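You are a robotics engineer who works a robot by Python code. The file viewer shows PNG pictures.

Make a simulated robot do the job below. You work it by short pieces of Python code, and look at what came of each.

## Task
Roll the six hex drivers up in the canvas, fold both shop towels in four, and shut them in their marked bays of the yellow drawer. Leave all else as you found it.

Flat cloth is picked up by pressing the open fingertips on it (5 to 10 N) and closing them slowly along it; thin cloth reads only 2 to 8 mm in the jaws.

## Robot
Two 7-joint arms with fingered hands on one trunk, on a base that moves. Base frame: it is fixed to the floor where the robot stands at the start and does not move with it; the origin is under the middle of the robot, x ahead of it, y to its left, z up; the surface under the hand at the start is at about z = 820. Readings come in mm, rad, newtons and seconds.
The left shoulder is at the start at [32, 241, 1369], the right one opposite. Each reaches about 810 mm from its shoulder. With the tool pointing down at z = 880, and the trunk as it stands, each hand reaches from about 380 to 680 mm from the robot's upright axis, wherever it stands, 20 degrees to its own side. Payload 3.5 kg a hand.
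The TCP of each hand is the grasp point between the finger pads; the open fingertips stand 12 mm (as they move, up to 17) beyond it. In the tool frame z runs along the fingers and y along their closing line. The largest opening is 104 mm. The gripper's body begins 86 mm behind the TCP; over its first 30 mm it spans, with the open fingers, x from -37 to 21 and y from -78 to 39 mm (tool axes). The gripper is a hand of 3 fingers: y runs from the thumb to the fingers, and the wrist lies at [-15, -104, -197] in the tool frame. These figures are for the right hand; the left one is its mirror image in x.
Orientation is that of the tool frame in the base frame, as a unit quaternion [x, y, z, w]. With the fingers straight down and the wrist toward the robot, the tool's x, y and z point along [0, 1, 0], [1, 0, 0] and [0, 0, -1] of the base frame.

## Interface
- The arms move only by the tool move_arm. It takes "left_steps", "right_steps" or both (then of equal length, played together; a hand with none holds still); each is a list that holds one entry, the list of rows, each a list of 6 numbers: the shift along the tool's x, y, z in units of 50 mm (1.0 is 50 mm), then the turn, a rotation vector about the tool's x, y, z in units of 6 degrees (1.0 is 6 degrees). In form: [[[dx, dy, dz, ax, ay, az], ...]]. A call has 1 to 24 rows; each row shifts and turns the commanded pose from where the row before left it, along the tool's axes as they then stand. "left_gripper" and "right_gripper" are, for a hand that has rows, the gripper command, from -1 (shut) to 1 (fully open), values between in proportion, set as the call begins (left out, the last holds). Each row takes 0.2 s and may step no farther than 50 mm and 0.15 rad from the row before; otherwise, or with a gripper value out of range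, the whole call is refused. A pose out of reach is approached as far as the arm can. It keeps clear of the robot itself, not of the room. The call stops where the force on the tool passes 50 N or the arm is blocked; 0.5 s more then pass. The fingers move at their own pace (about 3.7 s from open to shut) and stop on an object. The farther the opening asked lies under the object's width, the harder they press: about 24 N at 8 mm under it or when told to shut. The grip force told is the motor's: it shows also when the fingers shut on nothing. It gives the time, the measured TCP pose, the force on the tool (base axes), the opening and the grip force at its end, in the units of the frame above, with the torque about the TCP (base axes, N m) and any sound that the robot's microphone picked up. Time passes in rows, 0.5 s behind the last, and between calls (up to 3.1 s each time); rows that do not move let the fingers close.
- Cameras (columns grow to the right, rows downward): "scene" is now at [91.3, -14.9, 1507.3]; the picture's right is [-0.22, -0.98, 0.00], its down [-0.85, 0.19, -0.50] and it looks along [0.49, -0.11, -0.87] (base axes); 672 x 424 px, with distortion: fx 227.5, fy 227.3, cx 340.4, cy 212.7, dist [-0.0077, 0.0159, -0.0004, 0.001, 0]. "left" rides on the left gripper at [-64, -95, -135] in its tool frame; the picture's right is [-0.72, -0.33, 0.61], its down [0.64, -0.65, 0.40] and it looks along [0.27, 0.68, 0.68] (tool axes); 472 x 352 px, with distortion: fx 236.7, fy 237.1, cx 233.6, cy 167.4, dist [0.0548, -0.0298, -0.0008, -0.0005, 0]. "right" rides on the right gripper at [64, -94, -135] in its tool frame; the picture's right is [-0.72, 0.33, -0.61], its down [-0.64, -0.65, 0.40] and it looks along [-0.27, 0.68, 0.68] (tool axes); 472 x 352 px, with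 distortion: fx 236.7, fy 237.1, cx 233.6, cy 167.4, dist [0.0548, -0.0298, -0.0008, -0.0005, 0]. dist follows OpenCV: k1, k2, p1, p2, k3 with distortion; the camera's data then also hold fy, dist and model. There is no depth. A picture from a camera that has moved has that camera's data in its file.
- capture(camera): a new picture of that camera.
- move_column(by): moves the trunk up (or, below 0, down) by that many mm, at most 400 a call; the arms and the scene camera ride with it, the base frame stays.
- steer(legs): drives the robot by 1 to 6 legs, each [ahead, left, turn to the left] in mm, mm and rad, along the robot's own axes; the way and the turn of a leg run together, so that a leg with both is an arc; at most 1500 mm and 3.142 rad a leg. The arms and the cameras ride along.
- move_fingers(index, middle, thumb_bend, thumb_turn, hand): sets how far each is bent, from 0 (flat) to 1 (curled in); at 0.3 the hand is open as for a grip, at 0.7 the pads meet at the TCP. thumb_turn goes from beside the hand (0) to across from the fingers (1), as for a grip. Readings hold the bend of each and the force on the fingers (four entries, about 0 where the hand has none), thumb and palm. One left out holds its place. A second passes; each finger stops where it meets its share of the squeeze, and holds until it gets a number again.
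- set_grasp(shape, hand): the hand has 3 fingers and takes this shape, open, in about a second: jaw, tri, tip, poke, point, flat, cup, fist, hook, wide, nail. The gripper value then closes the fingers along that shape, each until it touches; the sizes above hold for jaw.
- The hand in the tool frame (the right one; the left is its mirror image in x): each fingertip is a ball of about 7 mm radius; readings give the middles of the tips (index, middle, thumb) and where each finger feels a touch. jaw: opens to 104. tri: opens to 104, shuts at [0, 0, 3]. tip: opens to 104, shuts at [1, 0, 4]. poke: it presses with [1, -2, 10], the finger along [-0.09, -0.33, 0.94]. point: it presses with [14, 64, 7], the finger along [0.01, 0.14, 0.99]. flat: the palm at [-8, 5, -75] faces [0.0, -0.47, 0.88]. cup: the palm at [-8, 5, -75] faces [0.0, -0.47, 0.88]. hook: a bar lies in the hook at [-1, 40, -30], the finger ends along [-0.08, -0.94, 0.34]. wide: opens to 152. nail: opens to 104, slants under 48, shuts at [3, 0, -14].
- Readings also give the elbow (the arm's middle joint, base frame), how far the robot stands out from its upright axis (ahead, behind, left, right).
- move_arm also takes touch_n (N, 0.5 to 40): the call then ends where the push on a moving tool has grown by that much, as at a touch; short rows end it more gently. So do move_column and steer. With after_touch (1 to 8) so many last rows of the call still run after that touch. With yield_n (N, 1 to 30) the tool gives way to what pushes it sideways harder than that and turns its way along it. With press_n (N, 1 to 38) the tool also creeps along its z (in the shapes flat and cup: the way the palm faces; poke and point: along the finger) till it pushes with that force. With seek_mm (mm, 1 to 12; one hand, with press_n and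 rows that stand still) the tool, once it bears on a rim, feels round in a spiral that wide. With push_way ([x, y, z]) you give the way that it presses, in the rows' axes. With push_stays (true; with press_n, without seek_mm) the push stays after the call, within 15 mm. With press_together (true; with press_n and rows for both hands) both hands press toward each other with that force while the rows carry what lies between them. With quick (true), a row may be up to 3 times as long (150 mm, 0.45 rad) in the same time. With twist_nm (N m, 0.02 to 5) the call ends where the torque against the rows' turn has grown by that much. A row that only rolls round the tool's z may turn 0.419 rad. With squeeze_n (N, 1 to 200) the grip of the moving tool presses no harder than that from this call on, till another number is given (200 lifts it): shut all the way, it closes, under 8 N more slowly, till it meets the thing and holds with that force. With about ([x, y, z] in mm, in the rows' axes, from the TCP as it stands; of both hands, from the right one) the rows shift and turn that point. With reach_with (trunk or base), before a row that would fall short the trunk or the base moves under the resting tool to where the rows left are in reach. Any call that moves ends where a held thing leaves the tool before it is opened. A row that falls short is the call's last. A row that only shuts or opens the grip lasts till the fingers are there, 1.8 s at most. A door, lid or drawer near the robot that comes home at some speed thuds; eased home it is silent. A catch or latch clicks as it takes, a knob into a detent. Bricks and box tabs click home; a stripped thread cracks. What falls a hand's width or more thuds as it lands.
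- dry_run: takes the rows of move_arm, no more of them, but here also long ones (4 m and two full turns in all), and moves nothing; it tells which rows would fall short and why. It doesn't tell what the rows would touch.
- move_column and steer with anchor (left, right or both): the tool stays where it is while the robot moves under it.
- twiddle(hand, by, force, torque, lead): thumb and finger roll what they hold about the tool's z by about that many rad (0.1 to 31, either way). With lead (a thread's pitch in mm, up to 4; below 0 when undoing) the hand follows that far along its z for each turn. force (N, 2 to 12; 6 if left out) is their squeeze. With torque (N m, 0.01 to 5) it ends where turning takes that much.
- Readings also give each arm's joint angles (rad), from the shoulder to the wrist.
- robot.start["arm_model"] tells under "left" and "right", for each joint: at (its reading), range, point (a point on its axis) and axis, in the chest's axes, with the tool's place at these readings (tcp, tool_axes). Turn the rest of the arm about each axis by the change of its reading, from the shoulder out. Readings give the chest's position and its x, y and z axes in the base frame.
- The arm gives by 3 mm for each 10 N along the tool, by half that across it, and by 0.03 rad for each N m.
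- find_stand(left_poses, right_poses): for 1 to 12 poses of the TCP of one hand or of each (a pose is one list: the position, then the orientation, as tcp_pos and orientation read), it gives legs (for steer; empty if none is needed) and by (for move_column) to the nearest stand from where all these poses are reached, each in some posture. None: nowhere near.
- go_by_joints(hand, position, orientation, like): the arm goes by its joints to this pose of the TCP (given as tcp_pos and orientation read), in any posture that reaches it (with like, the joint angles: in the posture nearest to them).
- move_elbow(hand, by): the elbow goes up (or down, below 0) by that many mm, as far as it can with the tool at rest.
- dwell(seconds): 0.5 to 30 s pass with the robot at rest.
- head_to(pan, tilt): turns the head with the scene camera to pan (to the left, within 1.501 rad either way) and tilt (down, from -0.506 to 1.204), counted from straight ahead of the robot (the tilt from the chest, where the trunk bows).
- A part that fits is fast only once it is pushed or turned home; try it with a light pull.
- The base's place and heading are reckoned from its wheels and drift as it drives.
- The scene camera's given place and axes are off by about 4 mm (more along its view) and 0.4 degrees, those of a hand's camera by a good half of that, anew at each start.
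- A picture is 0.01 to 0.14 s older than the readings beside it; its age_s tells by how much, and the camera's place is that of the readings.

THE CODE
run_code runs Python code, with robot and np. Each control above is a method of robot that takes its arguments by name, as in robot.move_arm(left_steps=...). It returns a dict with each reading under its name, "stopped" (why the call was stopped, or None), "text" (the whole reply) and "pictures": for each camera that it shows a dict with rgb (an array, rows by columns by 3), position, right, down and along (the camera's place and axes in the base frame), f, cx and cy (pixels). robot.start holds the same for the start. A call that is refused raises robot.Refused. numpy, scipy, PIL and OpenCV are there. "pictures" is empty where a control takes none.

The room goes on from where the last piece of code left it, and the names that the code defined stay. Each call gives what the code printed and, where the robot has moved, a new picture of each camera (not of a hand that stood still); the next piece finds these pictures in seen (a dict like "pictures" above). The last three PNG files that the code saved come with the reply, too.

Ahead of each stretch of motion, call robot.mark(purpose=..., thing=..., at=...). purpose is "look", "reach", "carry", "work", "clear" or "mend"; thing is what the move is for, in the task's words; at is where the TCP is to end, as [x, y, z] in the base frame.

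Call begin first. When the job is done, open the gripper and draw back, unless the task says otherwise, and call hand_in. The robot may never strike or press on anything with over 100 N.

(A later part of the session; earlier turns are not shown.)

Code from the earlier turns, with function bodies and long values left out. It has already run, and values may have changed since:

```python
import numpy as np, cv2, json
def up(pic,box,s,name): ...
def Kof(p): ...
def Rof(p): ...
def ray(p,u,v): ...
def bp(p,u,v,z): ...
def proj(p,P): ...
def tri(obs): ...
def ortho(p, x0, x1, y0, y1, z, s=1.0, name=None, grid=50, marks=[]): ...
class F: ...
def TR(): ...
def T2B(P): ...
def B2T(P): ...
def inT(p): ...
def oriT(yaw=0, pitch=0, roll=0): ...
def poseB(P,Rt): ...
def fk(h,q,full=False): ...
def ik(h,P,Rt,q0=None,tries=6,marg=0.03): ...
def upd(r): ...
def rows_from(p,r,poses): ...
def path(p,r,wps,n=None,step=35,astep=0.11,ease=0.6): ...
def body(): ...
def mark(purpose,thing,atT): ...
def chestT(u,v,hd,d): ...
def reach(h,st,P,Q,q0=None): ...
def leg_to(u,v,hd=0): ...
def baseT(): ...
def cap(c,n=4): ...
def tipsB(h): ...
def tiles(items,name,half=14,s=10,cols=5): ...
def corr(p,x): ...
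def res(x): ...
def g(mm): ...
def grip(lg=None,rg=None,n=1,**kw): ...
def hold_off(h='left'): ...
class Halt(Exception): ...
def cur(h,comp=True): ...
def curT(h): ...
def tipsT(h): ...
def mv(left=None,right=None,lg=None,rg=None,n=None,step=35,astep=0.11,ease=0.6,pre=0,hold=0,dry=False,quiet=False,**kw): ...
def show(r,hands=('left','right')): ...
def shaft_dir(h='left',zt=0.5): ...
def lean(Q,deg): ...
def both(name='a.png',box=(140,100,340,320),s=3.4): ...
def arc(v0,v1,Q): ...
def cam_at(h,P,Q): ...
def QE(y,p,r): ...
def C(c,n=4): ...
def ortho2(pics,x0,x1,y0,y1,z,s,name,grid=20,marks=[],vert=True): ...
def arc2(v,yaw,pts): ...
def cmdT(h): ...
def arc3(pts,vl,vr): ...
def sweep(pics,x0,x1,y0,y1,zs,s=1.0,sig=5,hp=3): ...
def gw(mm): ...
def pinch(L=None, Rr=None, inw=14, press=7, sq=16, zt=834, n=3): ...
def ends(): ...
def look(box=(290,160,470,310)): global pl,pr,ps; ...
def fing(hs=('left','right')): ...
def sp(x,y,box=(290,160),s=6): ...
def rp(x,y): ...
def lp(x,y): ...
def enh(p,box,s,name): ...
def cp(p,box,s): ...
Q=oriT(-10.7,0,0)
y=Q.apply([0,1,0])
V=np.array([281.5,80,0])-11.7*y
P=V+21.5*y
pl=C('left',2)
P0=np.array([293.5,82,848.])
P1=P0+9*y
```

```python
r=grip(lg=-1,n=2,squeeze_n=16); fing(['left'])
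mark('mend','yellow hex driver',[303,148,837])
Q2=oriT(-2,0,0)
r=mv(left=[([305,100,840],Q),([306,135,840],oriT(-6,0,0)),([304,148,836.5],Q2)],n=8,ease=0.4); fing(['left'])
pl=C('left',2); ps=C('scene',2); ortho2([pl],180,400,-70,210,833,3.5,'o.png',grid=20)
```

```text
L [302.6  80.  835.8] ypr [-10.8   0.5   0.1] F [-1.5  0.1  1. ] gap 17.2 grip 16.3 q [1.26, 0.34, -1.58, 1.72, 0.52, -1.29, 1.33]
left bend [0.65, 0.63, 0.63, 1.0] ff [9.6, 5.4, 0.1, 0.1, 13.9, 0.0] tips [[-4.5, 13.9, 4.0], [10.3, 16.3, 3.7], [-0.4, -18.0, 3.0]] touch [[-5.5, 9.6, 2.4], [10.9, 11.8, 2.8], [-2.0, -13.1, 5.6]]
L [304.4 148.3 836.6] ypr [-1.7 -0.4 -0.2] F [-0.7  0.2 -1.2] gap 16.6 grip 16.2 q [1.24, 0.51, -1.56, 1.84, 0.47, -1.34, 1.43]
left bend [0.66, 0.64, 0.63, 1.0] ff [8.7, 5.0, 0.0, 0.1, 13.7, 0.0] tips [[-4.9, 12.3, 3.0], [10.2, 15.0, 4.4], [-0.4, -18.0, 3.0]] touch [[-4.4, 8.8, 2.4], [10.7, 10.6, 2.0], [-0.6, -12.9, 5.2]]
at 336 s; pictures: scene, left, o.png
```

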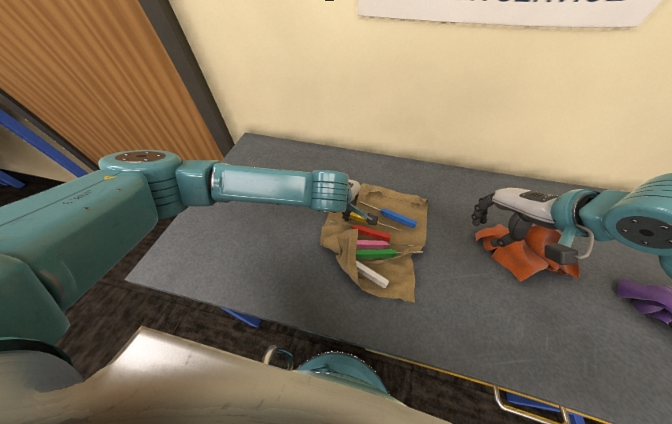

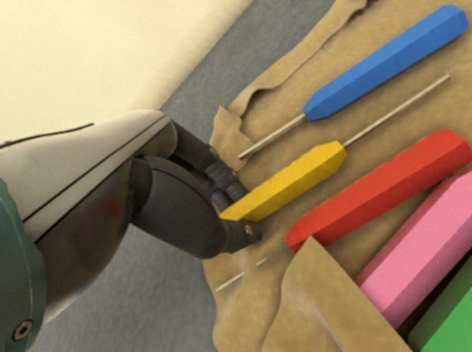

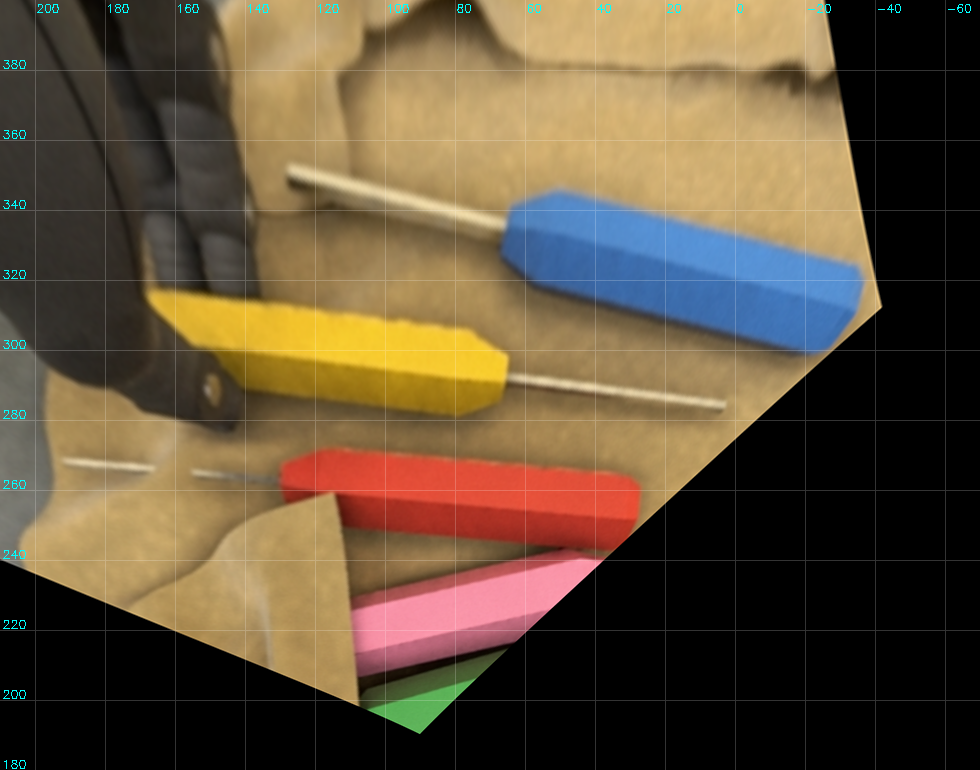

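```python
r=mv(left=[([304,148,836],oriT(5,0,0))],n=2,ease=0,quiet=True)
r=grip(lg=g(25),n=1)
Q=oriT(-5,0,0)
mark('mend','red hex driver',[261,93,836])
r=mv(left=[([304,148,860],oriT(4,0,0)),([280,118,870],oriT(0,0,0)),([262,93,858],Q)],n=7,ease=0.4)
pl=C('left',2); ortho2([pl],200,340,-20,160,843,5,'o.png',grid=10); print(tipsT('left'))
```

```text
L [303.4 147.7 835.7] ypr [4.9 0.  0.2] F [-0.4  1.  -0.6] gap 25.0 grip 0.1 q [1.22, 0.47, -1.54, 1.82, 0.46, -1.44, 1.52]
L [261.4  92.9 858.1] ypr [-4.8  0.4  0.1] F [-0.2  0.2 -0.2] gap 24.8 grip 0.0 q [1.25, 0.38, -1.56, 1.93, 0.48, -1.5, 1.48]
[[281.   85.6 854. ]
 [281.2 102.  853.5]
 [240.4  95.5 854.7]]
at 339 s; pictures: scene, left, o.png
```

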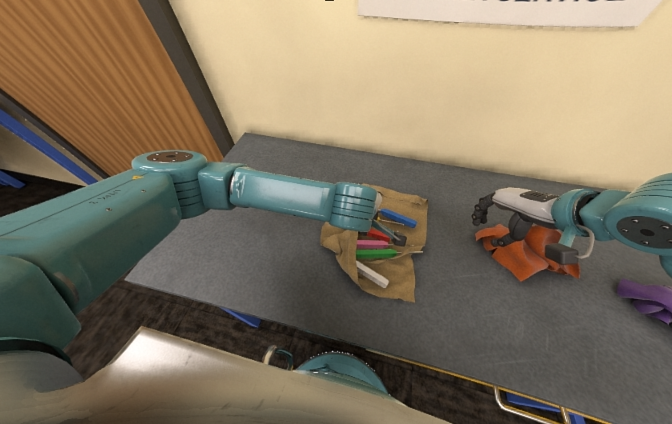

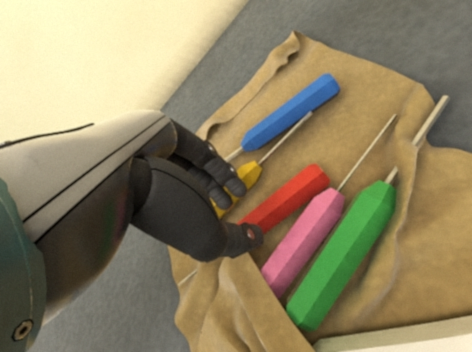

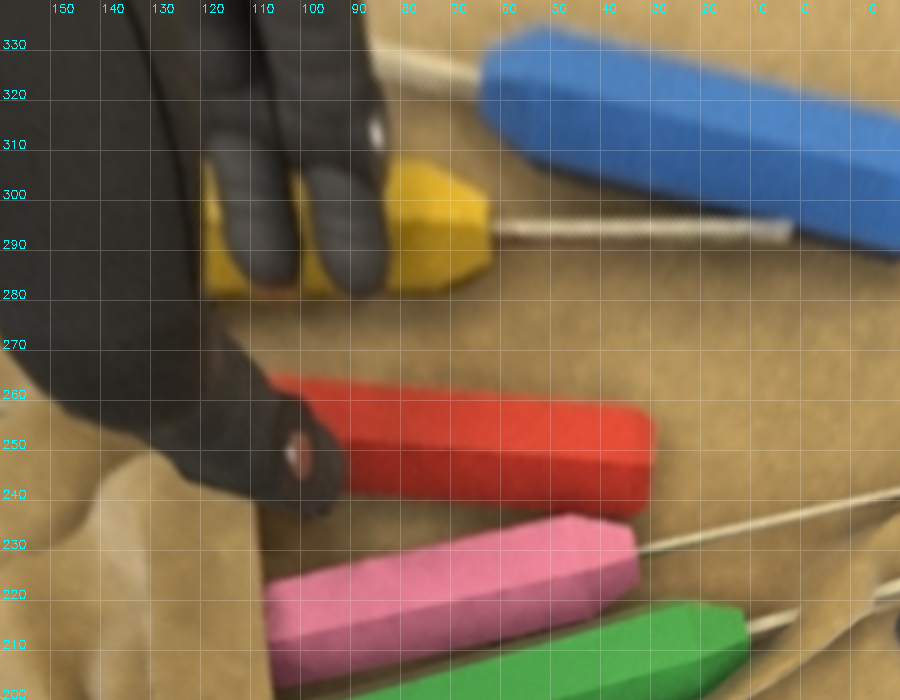

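```python
r=mv(left=[([259.7,92,836],Q)],n=4,ease=0.4,quiet=True)
r=grip(lg=-1,n=2,squeeze_n=16)
mark('mend','red hex driver',[273,35,836])
Q2=oriT(0,0,0)
r=mv(left=[([262,70,840],Q),([269,50,841],oriT(-2,0,0)),([273,35,836],Q2)],n=8,ease=0.4); fing(['left'])
pl=C('left',2); pr=C('right',2); ortho2([pl,pr],120,380,-70,210,833,2.5,'o.png',grid=20)
```

```text
L [260.7  91.5 837.3] ypr [-5.  -0.3 -0.3] F [0.9 0.6 2.9] gap 18.7 grip 4.9 q [1.22, 0.38, -1.6, 1.9, 0.43, -1.46, 1.51]
L [273.1  35.9 838.5] ypr [-0.1 -0.1  0.4] F [-0.7  2.8  6.4] gap 18.5 grip 5.0 q [1.22, 0.16, -1.58, 1.68, 0.44, -1.53, 1.55]
left bend [0.65, 0.64, 0.63, 1.0] ff [3.3, 2.6, 0.0, 0.1, 6.0, 0.0] tips [[-6.2, 14.4, 3.6], [11.6, 14.5, 3.9], [1.3, -15.9, 3.1]] touch [[-5.8, 9.5, 6.2], [10.8, 11.0, 6.1], [1.6, -11.3, 5.2]]
at 344 s; pictures: scene, left, o.png
```

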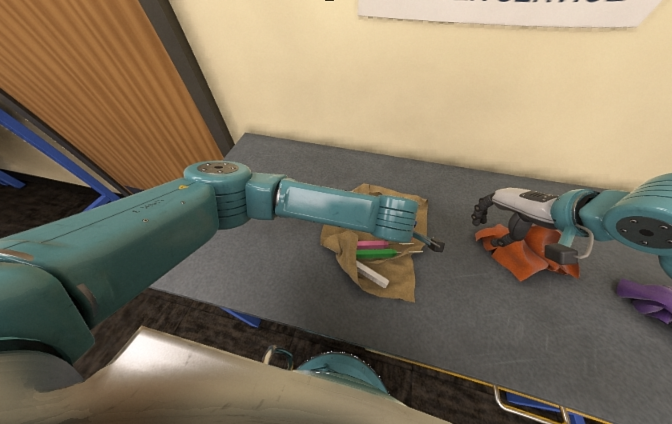

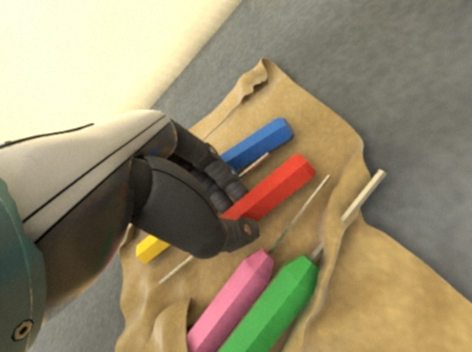

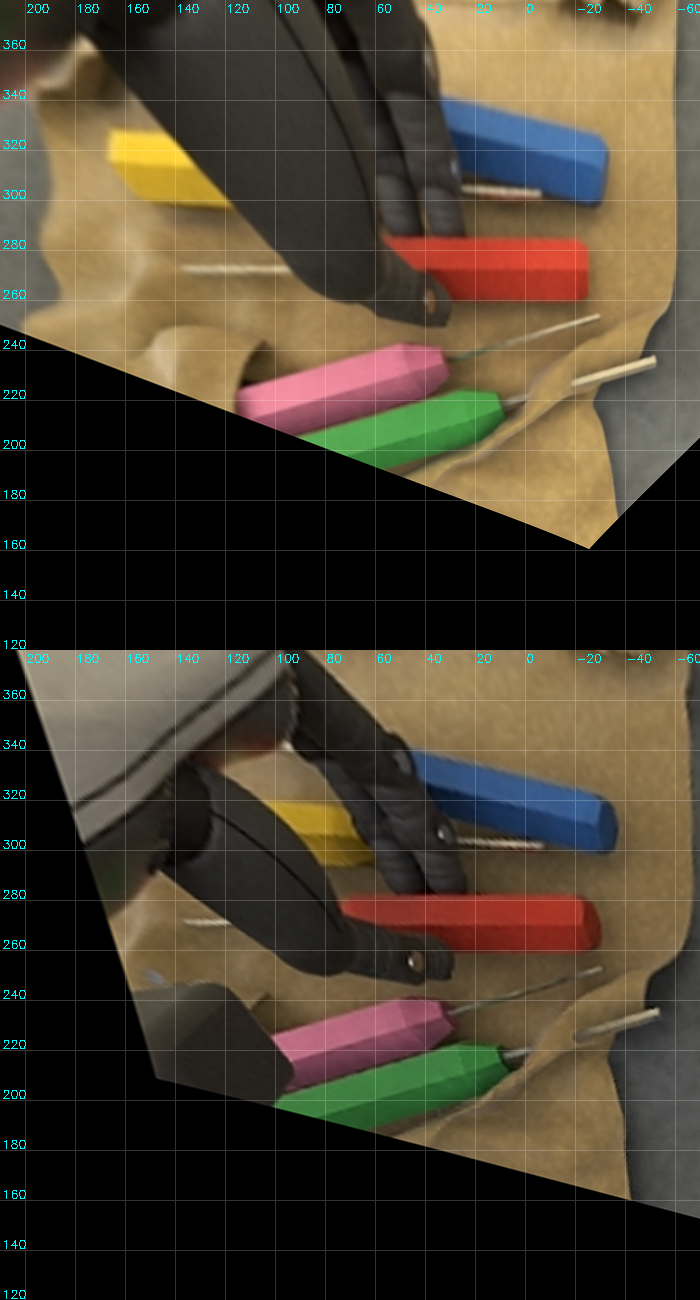

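```python
r=mv(left=[([273,36,839],Q2)],n=1,lg=g(27),ease=0,quiet=True)
mark('mend','white hex driver',[149,54,870])
QW=oriT(-20,0,0)
kw=dict(left=[([273,40,868],Q2),([250,150,905],oriT(-25,0,0)),([225,235,910],oriT(-50,0,0))],right=[([230,-130,935],oriT(22,0,0)),([180,-40,905],oriT(0,0,0)),([149,52,872],QW)])
mv(**kw,dry=True)
r=mv(**kw,n=14,rg=g(31))
look((300,150,470,330))
ortho2([pl,pr],90,290,-20,230,833,3,'o.png',grid=20)
```

```text
10 rows every row is in reach
left fingertips at the last pose, as now bent (base frame): [[850.0, 3.0, 905.0], [867.0, 8.0, 905.0], [848.0, 39.0, 906.0]]
right fingertips at the last pose, as now bent (base frame): [[729.0, -128.0, 868.0], [717.0, -140.0, 868.0], [688.0, -96.0, 869.0]]
L [224.3 235.2 909.1] ypr [-49.8   0.3   0. ] F [ 0.2  0.1 -1.2] gap 27.1 grip 0.1 q [1.44, 1.08, -1.59, 2.19, 1.11, -0.82, 0.35]
R [148.8  51.3 872.2] ypr [-20.1  -0.   -0.3] F [-0.2  0.2  0.3] gap 30.2 grip 0.0 q [1.35, 0.14, -1.77, 2.13, 0.67, -2.01, 2.28]
at 348 s; pictures: scene, right, left, a.png, s.png, o.png
```

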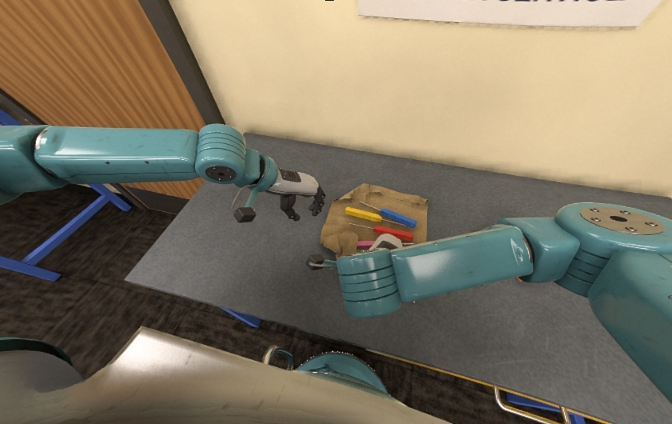

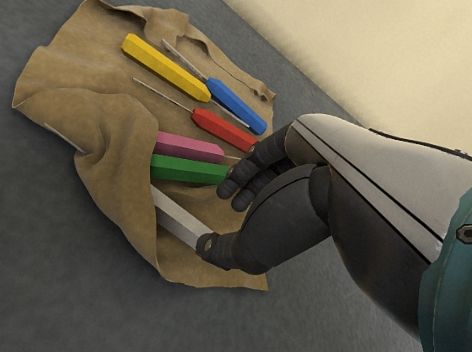

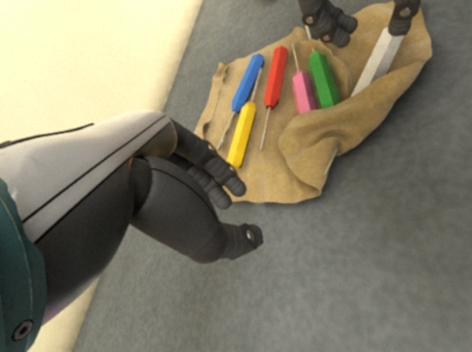

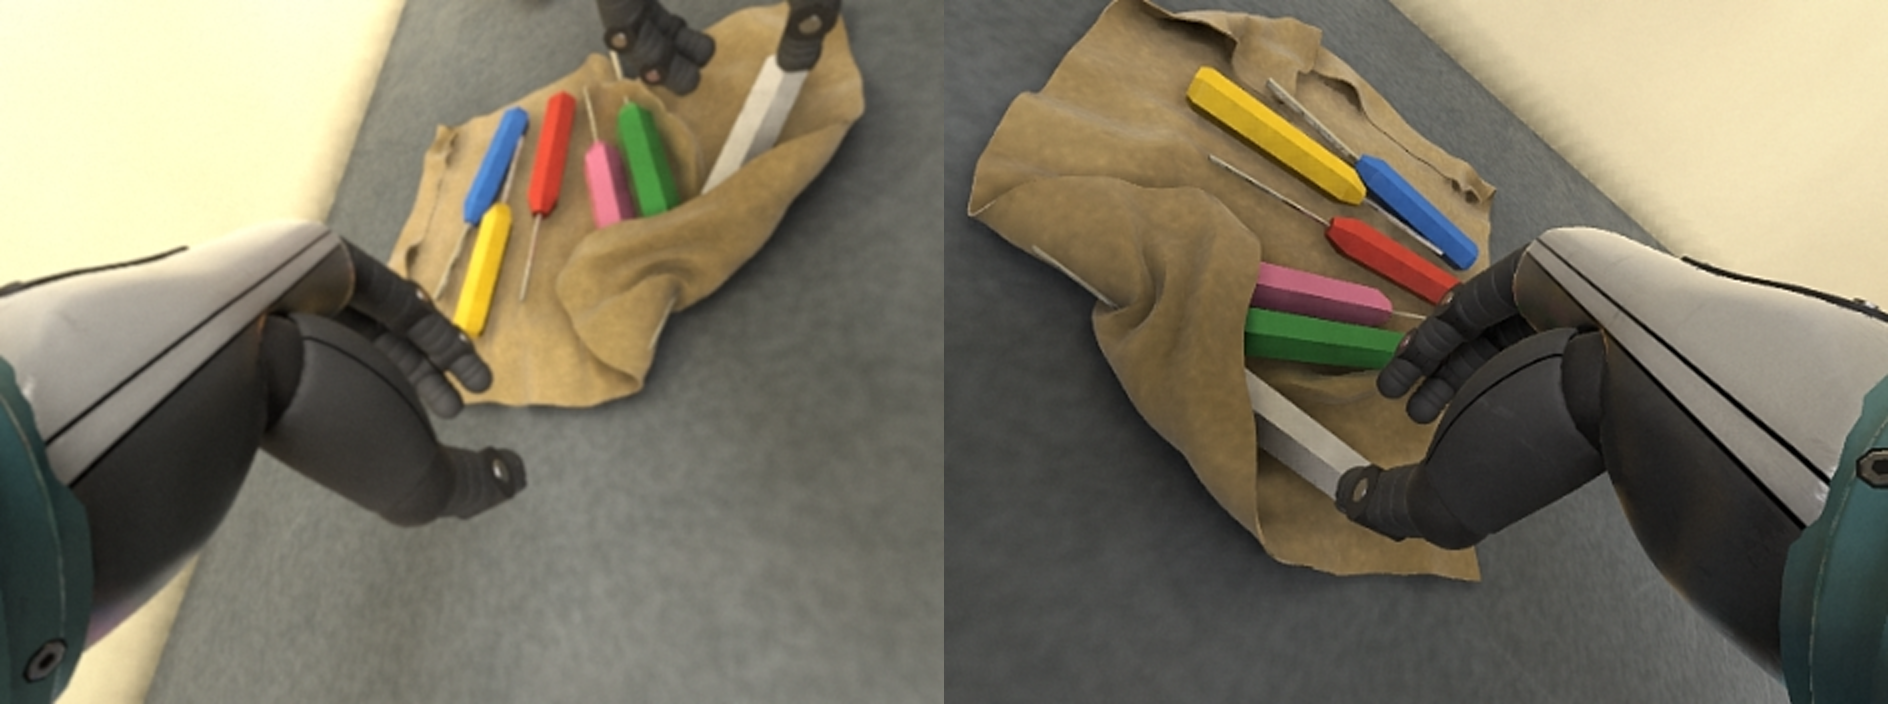

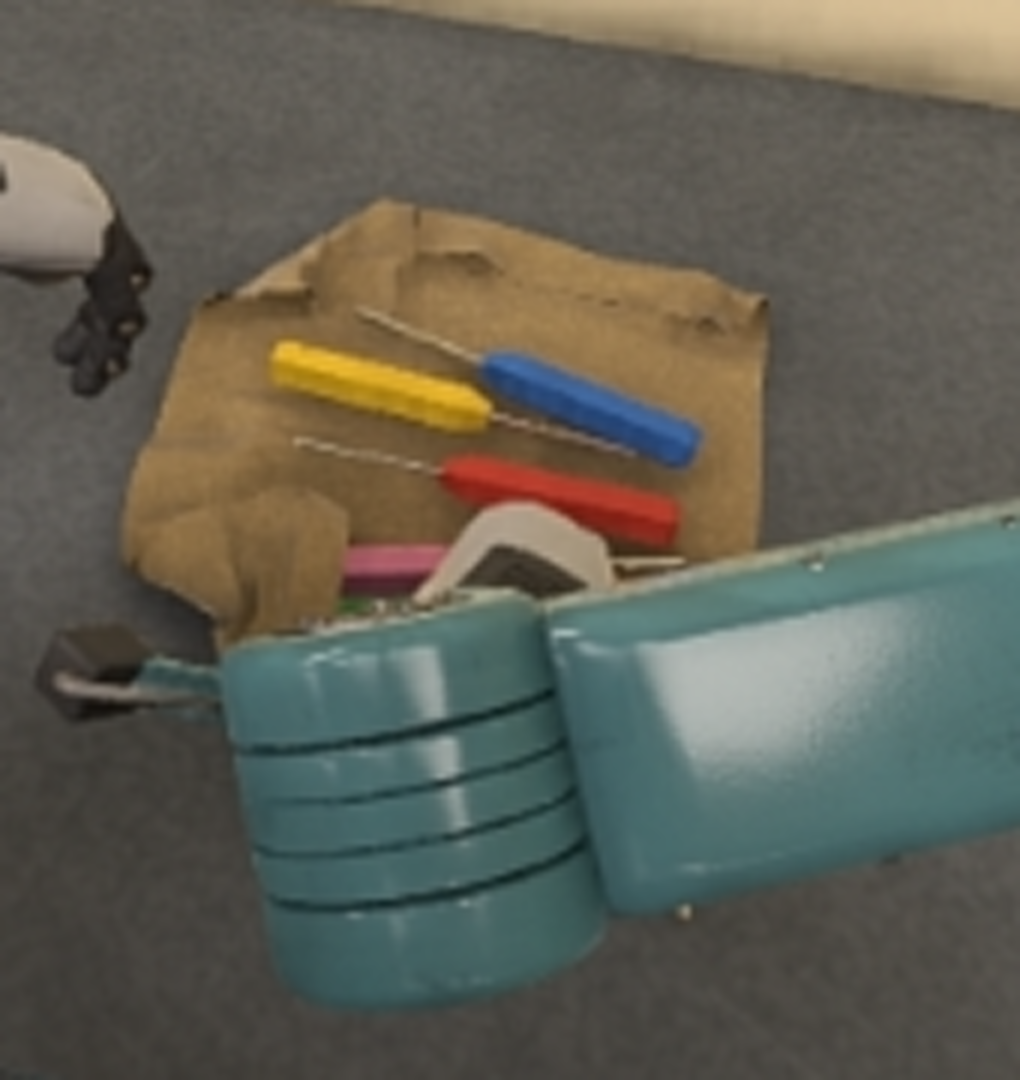

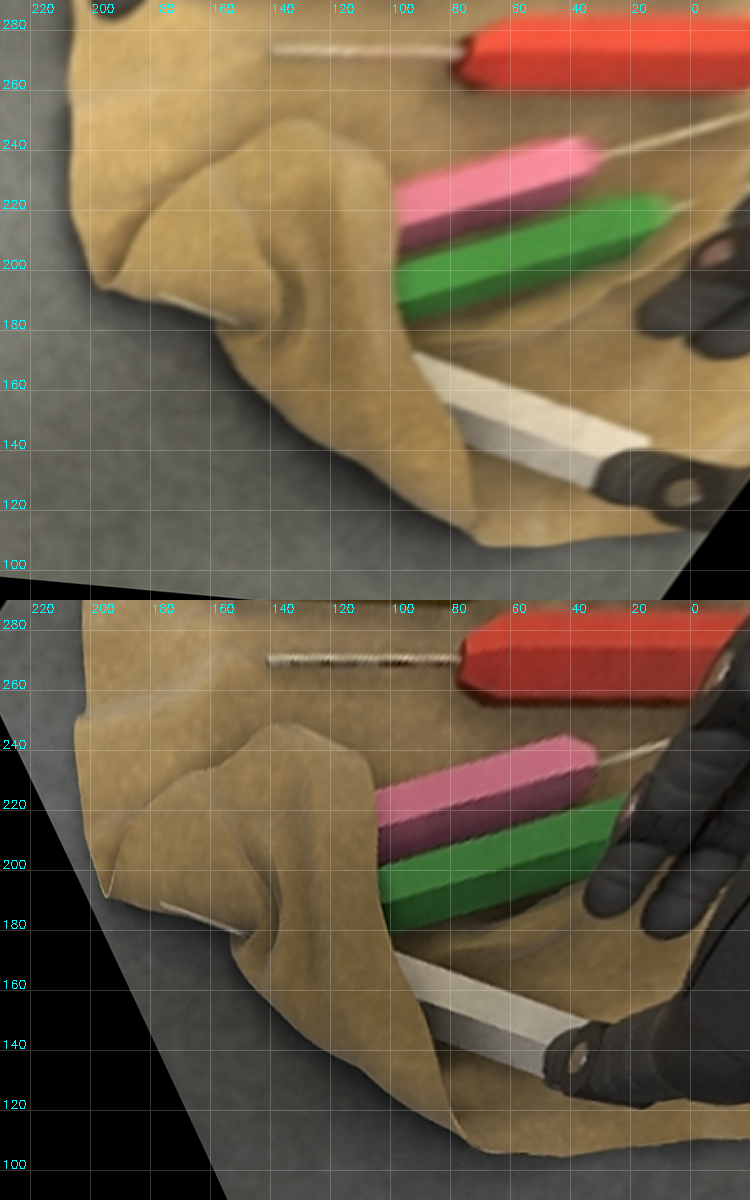

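```python
r=mv(right=[([146.5,55,836],QW)],n=5,ease=0.5,quiet=True)
r=grip(rg=-1,n=2,squeeze_n=16); fing(['right'])
d=np.array([-0.342,-0.94,0]); P=cmdT('right')
mark('mend','white hex driver',list(P+d*95+[0,0,8]))
r=mv(right=[(P+d*20+[0,0,3],QW),(P+d*95+[0,0,6],QW)],n=9,ease=0.4); fing(['right'])
look((300,150,470,330))
```

```text
R [146.1  55.7 836.7] ypr [-20.1   0.3   0.1] F [-0.3  0.6  1.6] gap 18.5 grip 5.2 q [1.34, 0.11, -1.88, 2.07, 0.64, -1.92, 2.34]
right bend [0.63, 0.63, 0.63, 1.0] ff [2.8, 2.8, 0.0, 0.0, 5.2, 0.0] tips [[5.5, 16.9, 4.2], [-10.7, 17.5, 3.6], [1.1, -16.3, 2.9]] touch [[6.1, 12.3, 6.4], [-10.8, 12.6, 6.1], [0.2, -11.2, 5.5]]
R [130.9  12.1 840.7] ypr [-20.   -0.   -0.3] F [-0.4  0.2  0. ] gap 17.2 grip 5.4 q [1.35, 0.23, -1.93, 2.23, 0.6, -1.95, 2.38]
  > right hand out of reach, approached as far as the arm can: row 5 (row 5: the arm would meet the robot's body; short by 8.0 mm and 0.0 rad)
Traceback (most recent call last):
  File "code112", line 6, in <module>
    r=mv(right=[(P+d*20+[0,0,3],QW),(P+d*95+[0,0,6],QW)],n=9,ease=0.4); fing(['right'])
  File "code24", line 24, in mv
    if short: raise Halt('short')
              ^^^^^^^^^^^^^^^^^^^
Halt: short
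at 353 s; pictures: scene, right
```

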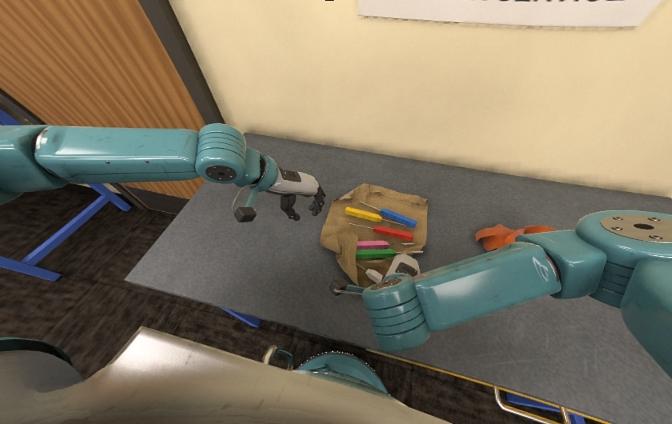

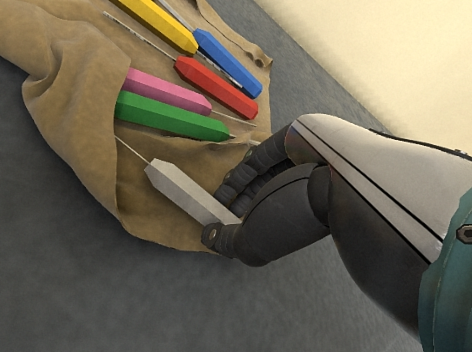

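```python
mark('mend','canvas',[225,150,895])
kw=dict(right=[([140,-30,841],oriT(-12,0,0)),([160,-125,840],oriT(2,0,0))],left=[([225,200,905],oriT(-52,0,0)),([228,160,895],oriT(-55,0,0))])
mv(**kw,dry=True)
r=mv(**kw,n=10); fing(['right'])
look((300,150,470,330))
pl=C('left',5); pr=C('right',5)
enh(pl,(200,120,440,350),4.5,'l.png'); enh(pr,(0,0,240,180),4.5,'r.png')
```

```text
5 rows every row is in reach
left fingertips at the last pose, as now bent (base frame): [[821.0, -70.0, 891.0], [838.0, -67.0, 891.0], [820.0, -28.0, 892.0]]
right fingertips at the last pose, as now bent (base frame): [[660.0, -280.0, 835.0], [654.0, -296.0, 835.0], [631.0, -274.0, 836.0]]
L [228.2 160.5 895.2] ypr [-55.1  -0.1   0.1] F [ 0.5  0.6 -0.5] gap 27.1 grip 0.1 q [1.4, 0.84, -1.59, 2.11, 1.01, -0.86, 0.44]
R [ 160.5 -124.5  839.9] ypr [2.2 0.  0.2] F [-1.   0.4  2.6] gap 16.8 grip 4.8 q [1.58, 0.91, -2.21, 2.45, 0.26, -1.32, 1.87]
right bend [0.65, 0.65, 0.64, 1.0] ff [2.1, 1.2, 0.0, 0.0, 3.9, 0.1] tips [[5.8, 14.1, 2.6], [-10.7, 12.9, 3.4], [1.3, -13.2, 3.4]] touch [[5.9, 10.1, 6.2], [-10.3, 8.6, 6.3], [0.4, -9.5, 6.6]]
at 355 s; pictures: scene, right, left, s.png, l.png, r.png
```

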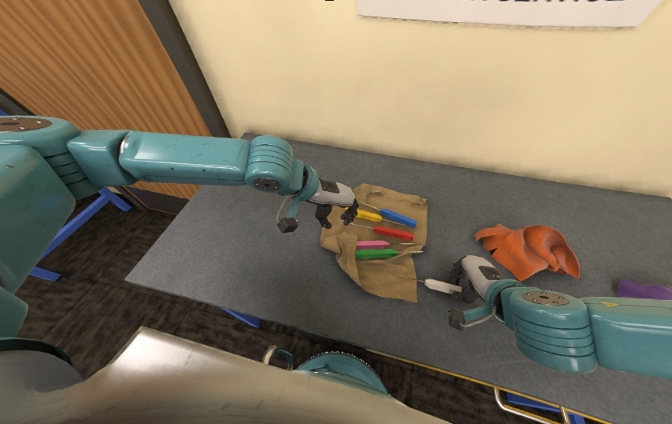

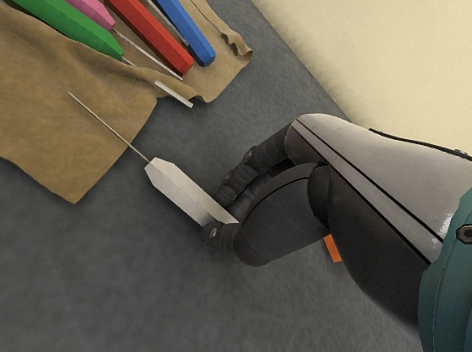

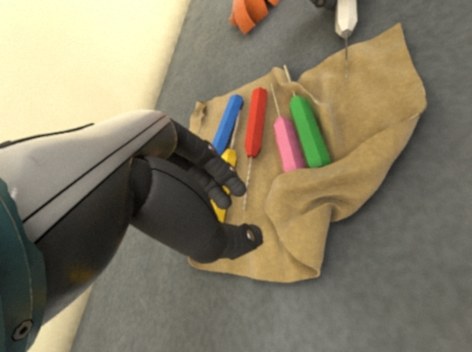

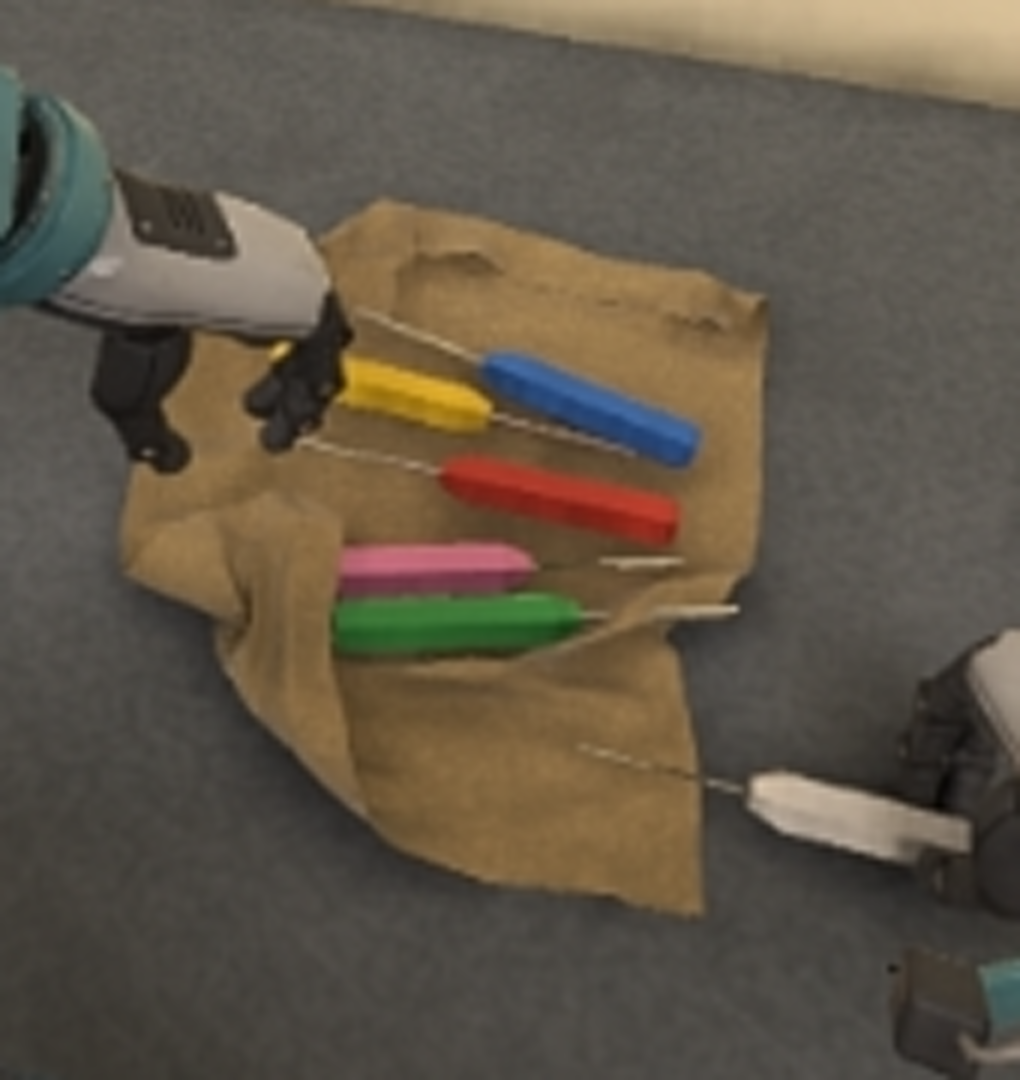

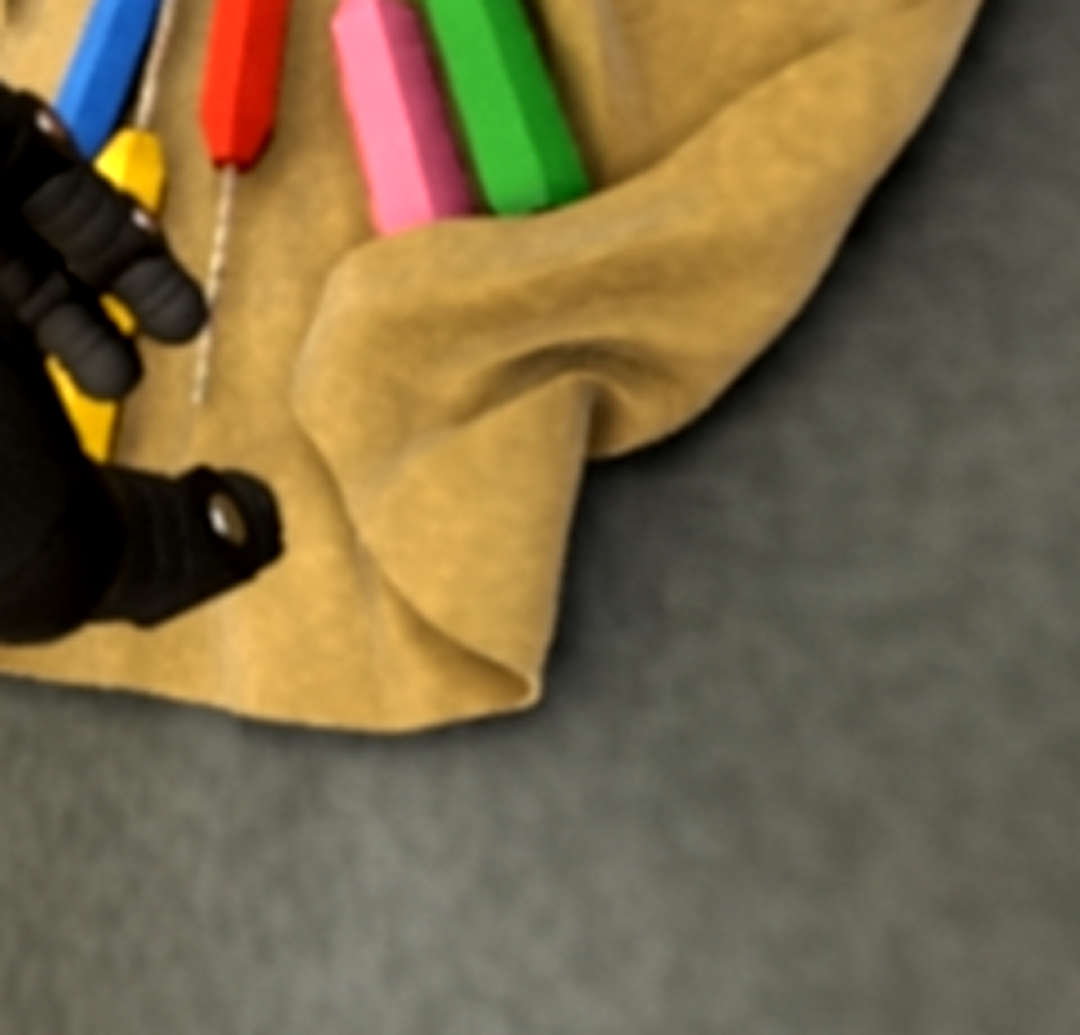

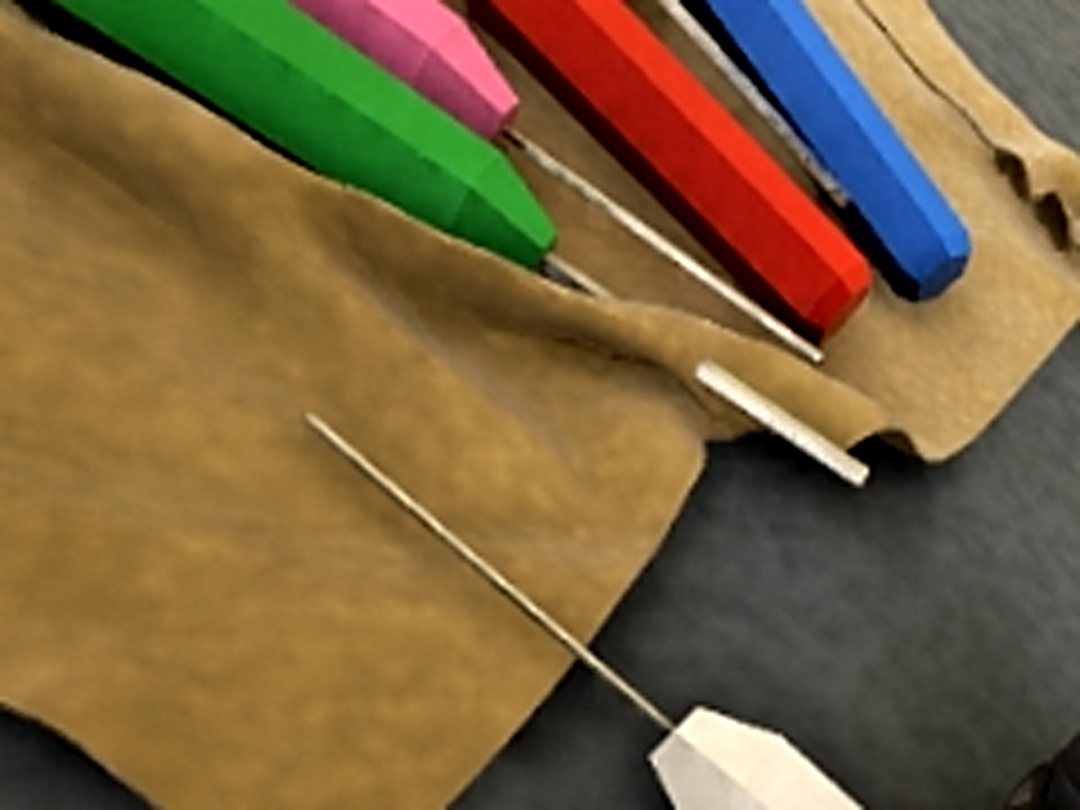

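```python
l_=cp(pl,(200,120),4.5); s_=cp(ps,(300,150),6)
for nm,o in dict(tip=[l_(295,400),s_(275,492)],c2=[l_(340,265),s_(335,512)],pinkedge=[l_(380,235),s_(340,548)],gedge=[l_(590,195),s_(335,650)],dent=[l_(590,385),s_(243,615)],foldL=[l_(535,700),s_(127,570)],side=[l_(370,565),s_(210,512)]).items():
    X,e=tri(o); print(nm,X,e)
```

```text
tip [242.8 141.7 835.8] [[0.5, 0.0], [0.0, -0.2]]
c2 [232.  114.1 843.9] [[-2.0, -0.1], [-0.1, 0.8]]
pinkedge [219.5 108.8 843.5] [[1.1, 0.1], [0.1, -0.4]]
gedge [179.7 101.7 832.6] [[1.1, 0.2], [0.2, -0.3]]
dent [181.7 141.1 835.7] [[-1.6, -0.5], [-0.3, 0.5]]
foldL [196.2 194.8 823.9] [[-0.8, -0.4], [-0.1, 0.2]]
side [240.7 170.9 806.2] [[-1.5, -0.3], [-0.1, 0.6]]
at 355 s; pictures: none, as the robot has not moved
```

```python
Q=oriT(-80,0,0)
mark('mend','canvas',[239,131,836.5])
r=mv(left=[([237,138,870],oriT(-74,0,0)),([239,131,836.5],Q)],right=[([160,-124.5,840],oriT(2,0,0))],n=8,lg=g(52),rg=g(30),ease=0.5)
r=grip(lg=-1,n=3,squeeze_n=16); fing(['left'])
r=mv(left=[([232,138,868],Q)],n=4,ease=0.3)
pl=C('left',2); ps=C('scene',2); up(pl,(130,80,430,350),3.5,'l.png'); up(ps,(300,150,470,330),5,'s.png')
```

```text
L [239.1 130.4 835.7] ypr [-80.    0.1  -0.1] F [-0.7 -0.4 -0.4] gap 51.0 grip 0.0 q [1.37, 0.66, -1.68, 1.77, 1.46, -0.7, -0.35]
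R [ 159.2 -124.7  840. ] ypr [2.1 0.  0.2] F [-0.3  0.4  0. ] gap 31.1 grip 0.1 q [1.53, 0.93, -2.15, 2.46, 0.25, -1.33, 1.83]
L [239.1 130.4 836.1] ypr [-80.    0.1  -0.1] F [-0.2  0.   0. ] gap 0.0 grip 16.4 q [1.37, 0.66, -1.68, 1.77, 1.46, -0.7, -0.35]
left bend [0.69, 0.72, 0.7, 1.0] ff [0.0, 0.1, 0.0, 0.0, 0.0, 0.0] tips [[-3.4, 4.5, 4.3], [10.1, -3.4, 2.4], [2.2, -6.9, 3.5]] touch [[-5.9, 11.2, 6.7], [10.5, 11.5, 7.0], None]
L [231.6 138.6 868.3] ypr [-79.9   0.1  -0. ] F [-0.7 -0.1 -0.5] gap 0.0 grip 15.7 q [1.42, 0.72, -1.66, 1.87, 1.47, -0.75, -0.3]
at 362 s; pictures: scene, right, left, l.png, s.png
```

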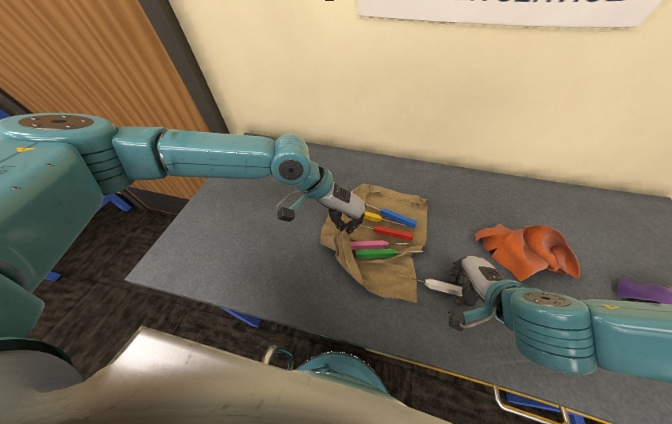

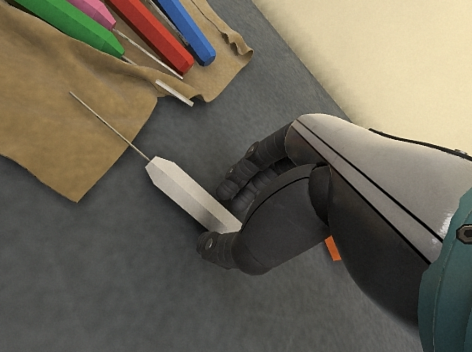

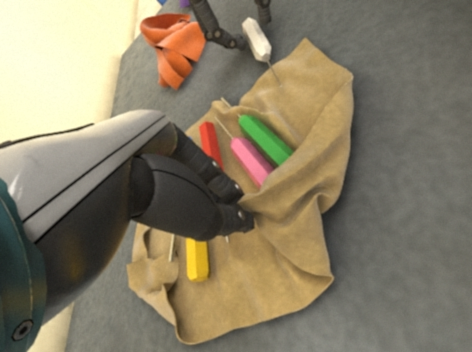

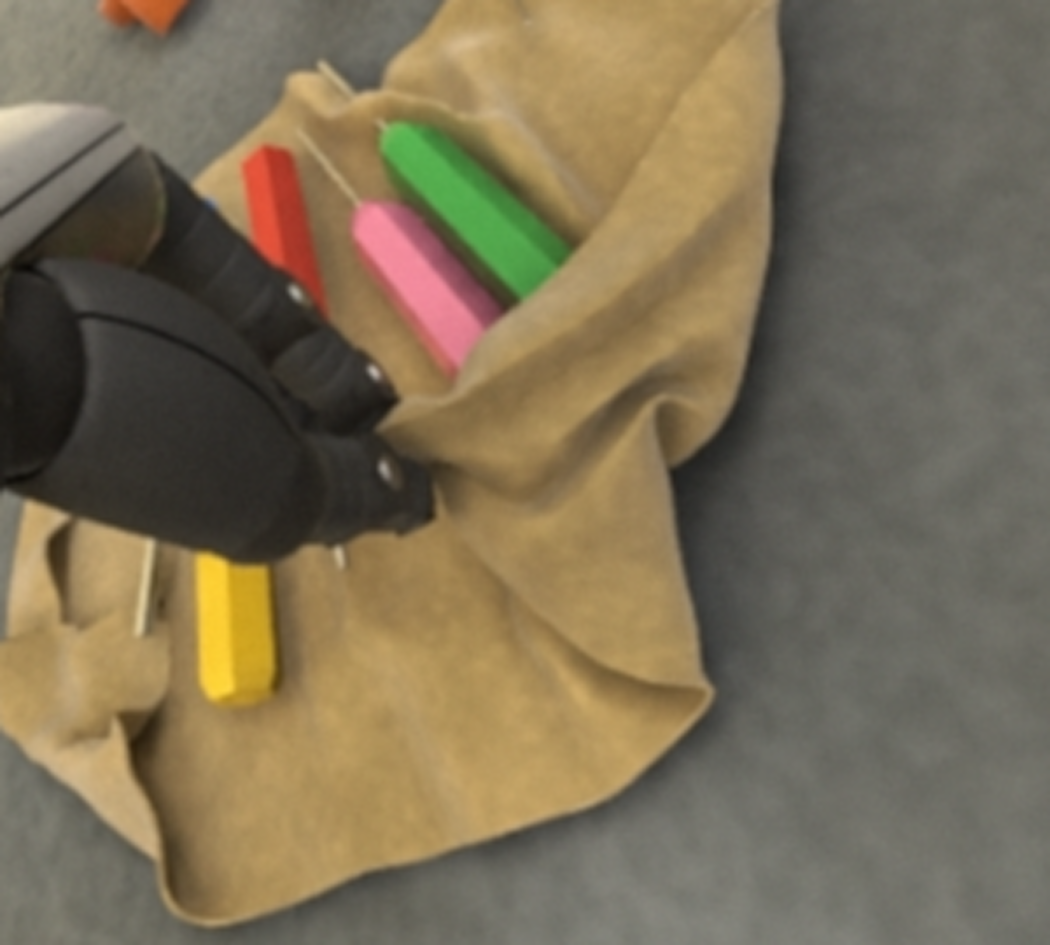

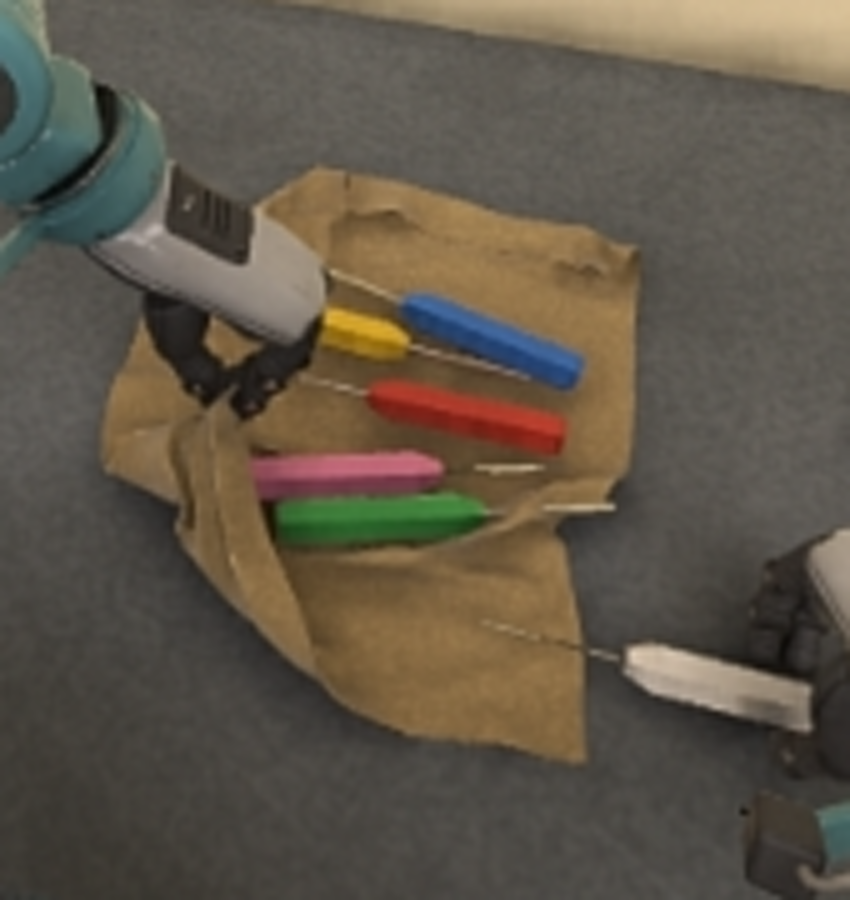

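```python
mark('mend','canvas',[105,198,842])
r=mv(left=[([200,160,900],Q),([150,185,895],Q),([112,197,860],Q),([103,198,841],Q)],n=12,ease=0.4)
pl=C('left',2); ps=C('scene',2); up(pl,(130,80,430,350),3,'l.png'); ortho2([ps],20,440,-120,260,826,2.2,'o.png')
```

```text
L [103.5 197.6 840. ] ypr [-80.4  -0.1   0.1] F [-0.1 -0.5 -0.7] gap 0.0 grip 15.2 q [1.27, 1.07, -1.75, 2.33, 1.07, -0.68, -0.08]
at 364 s; pictures: scene, left, l.png, o.png
```

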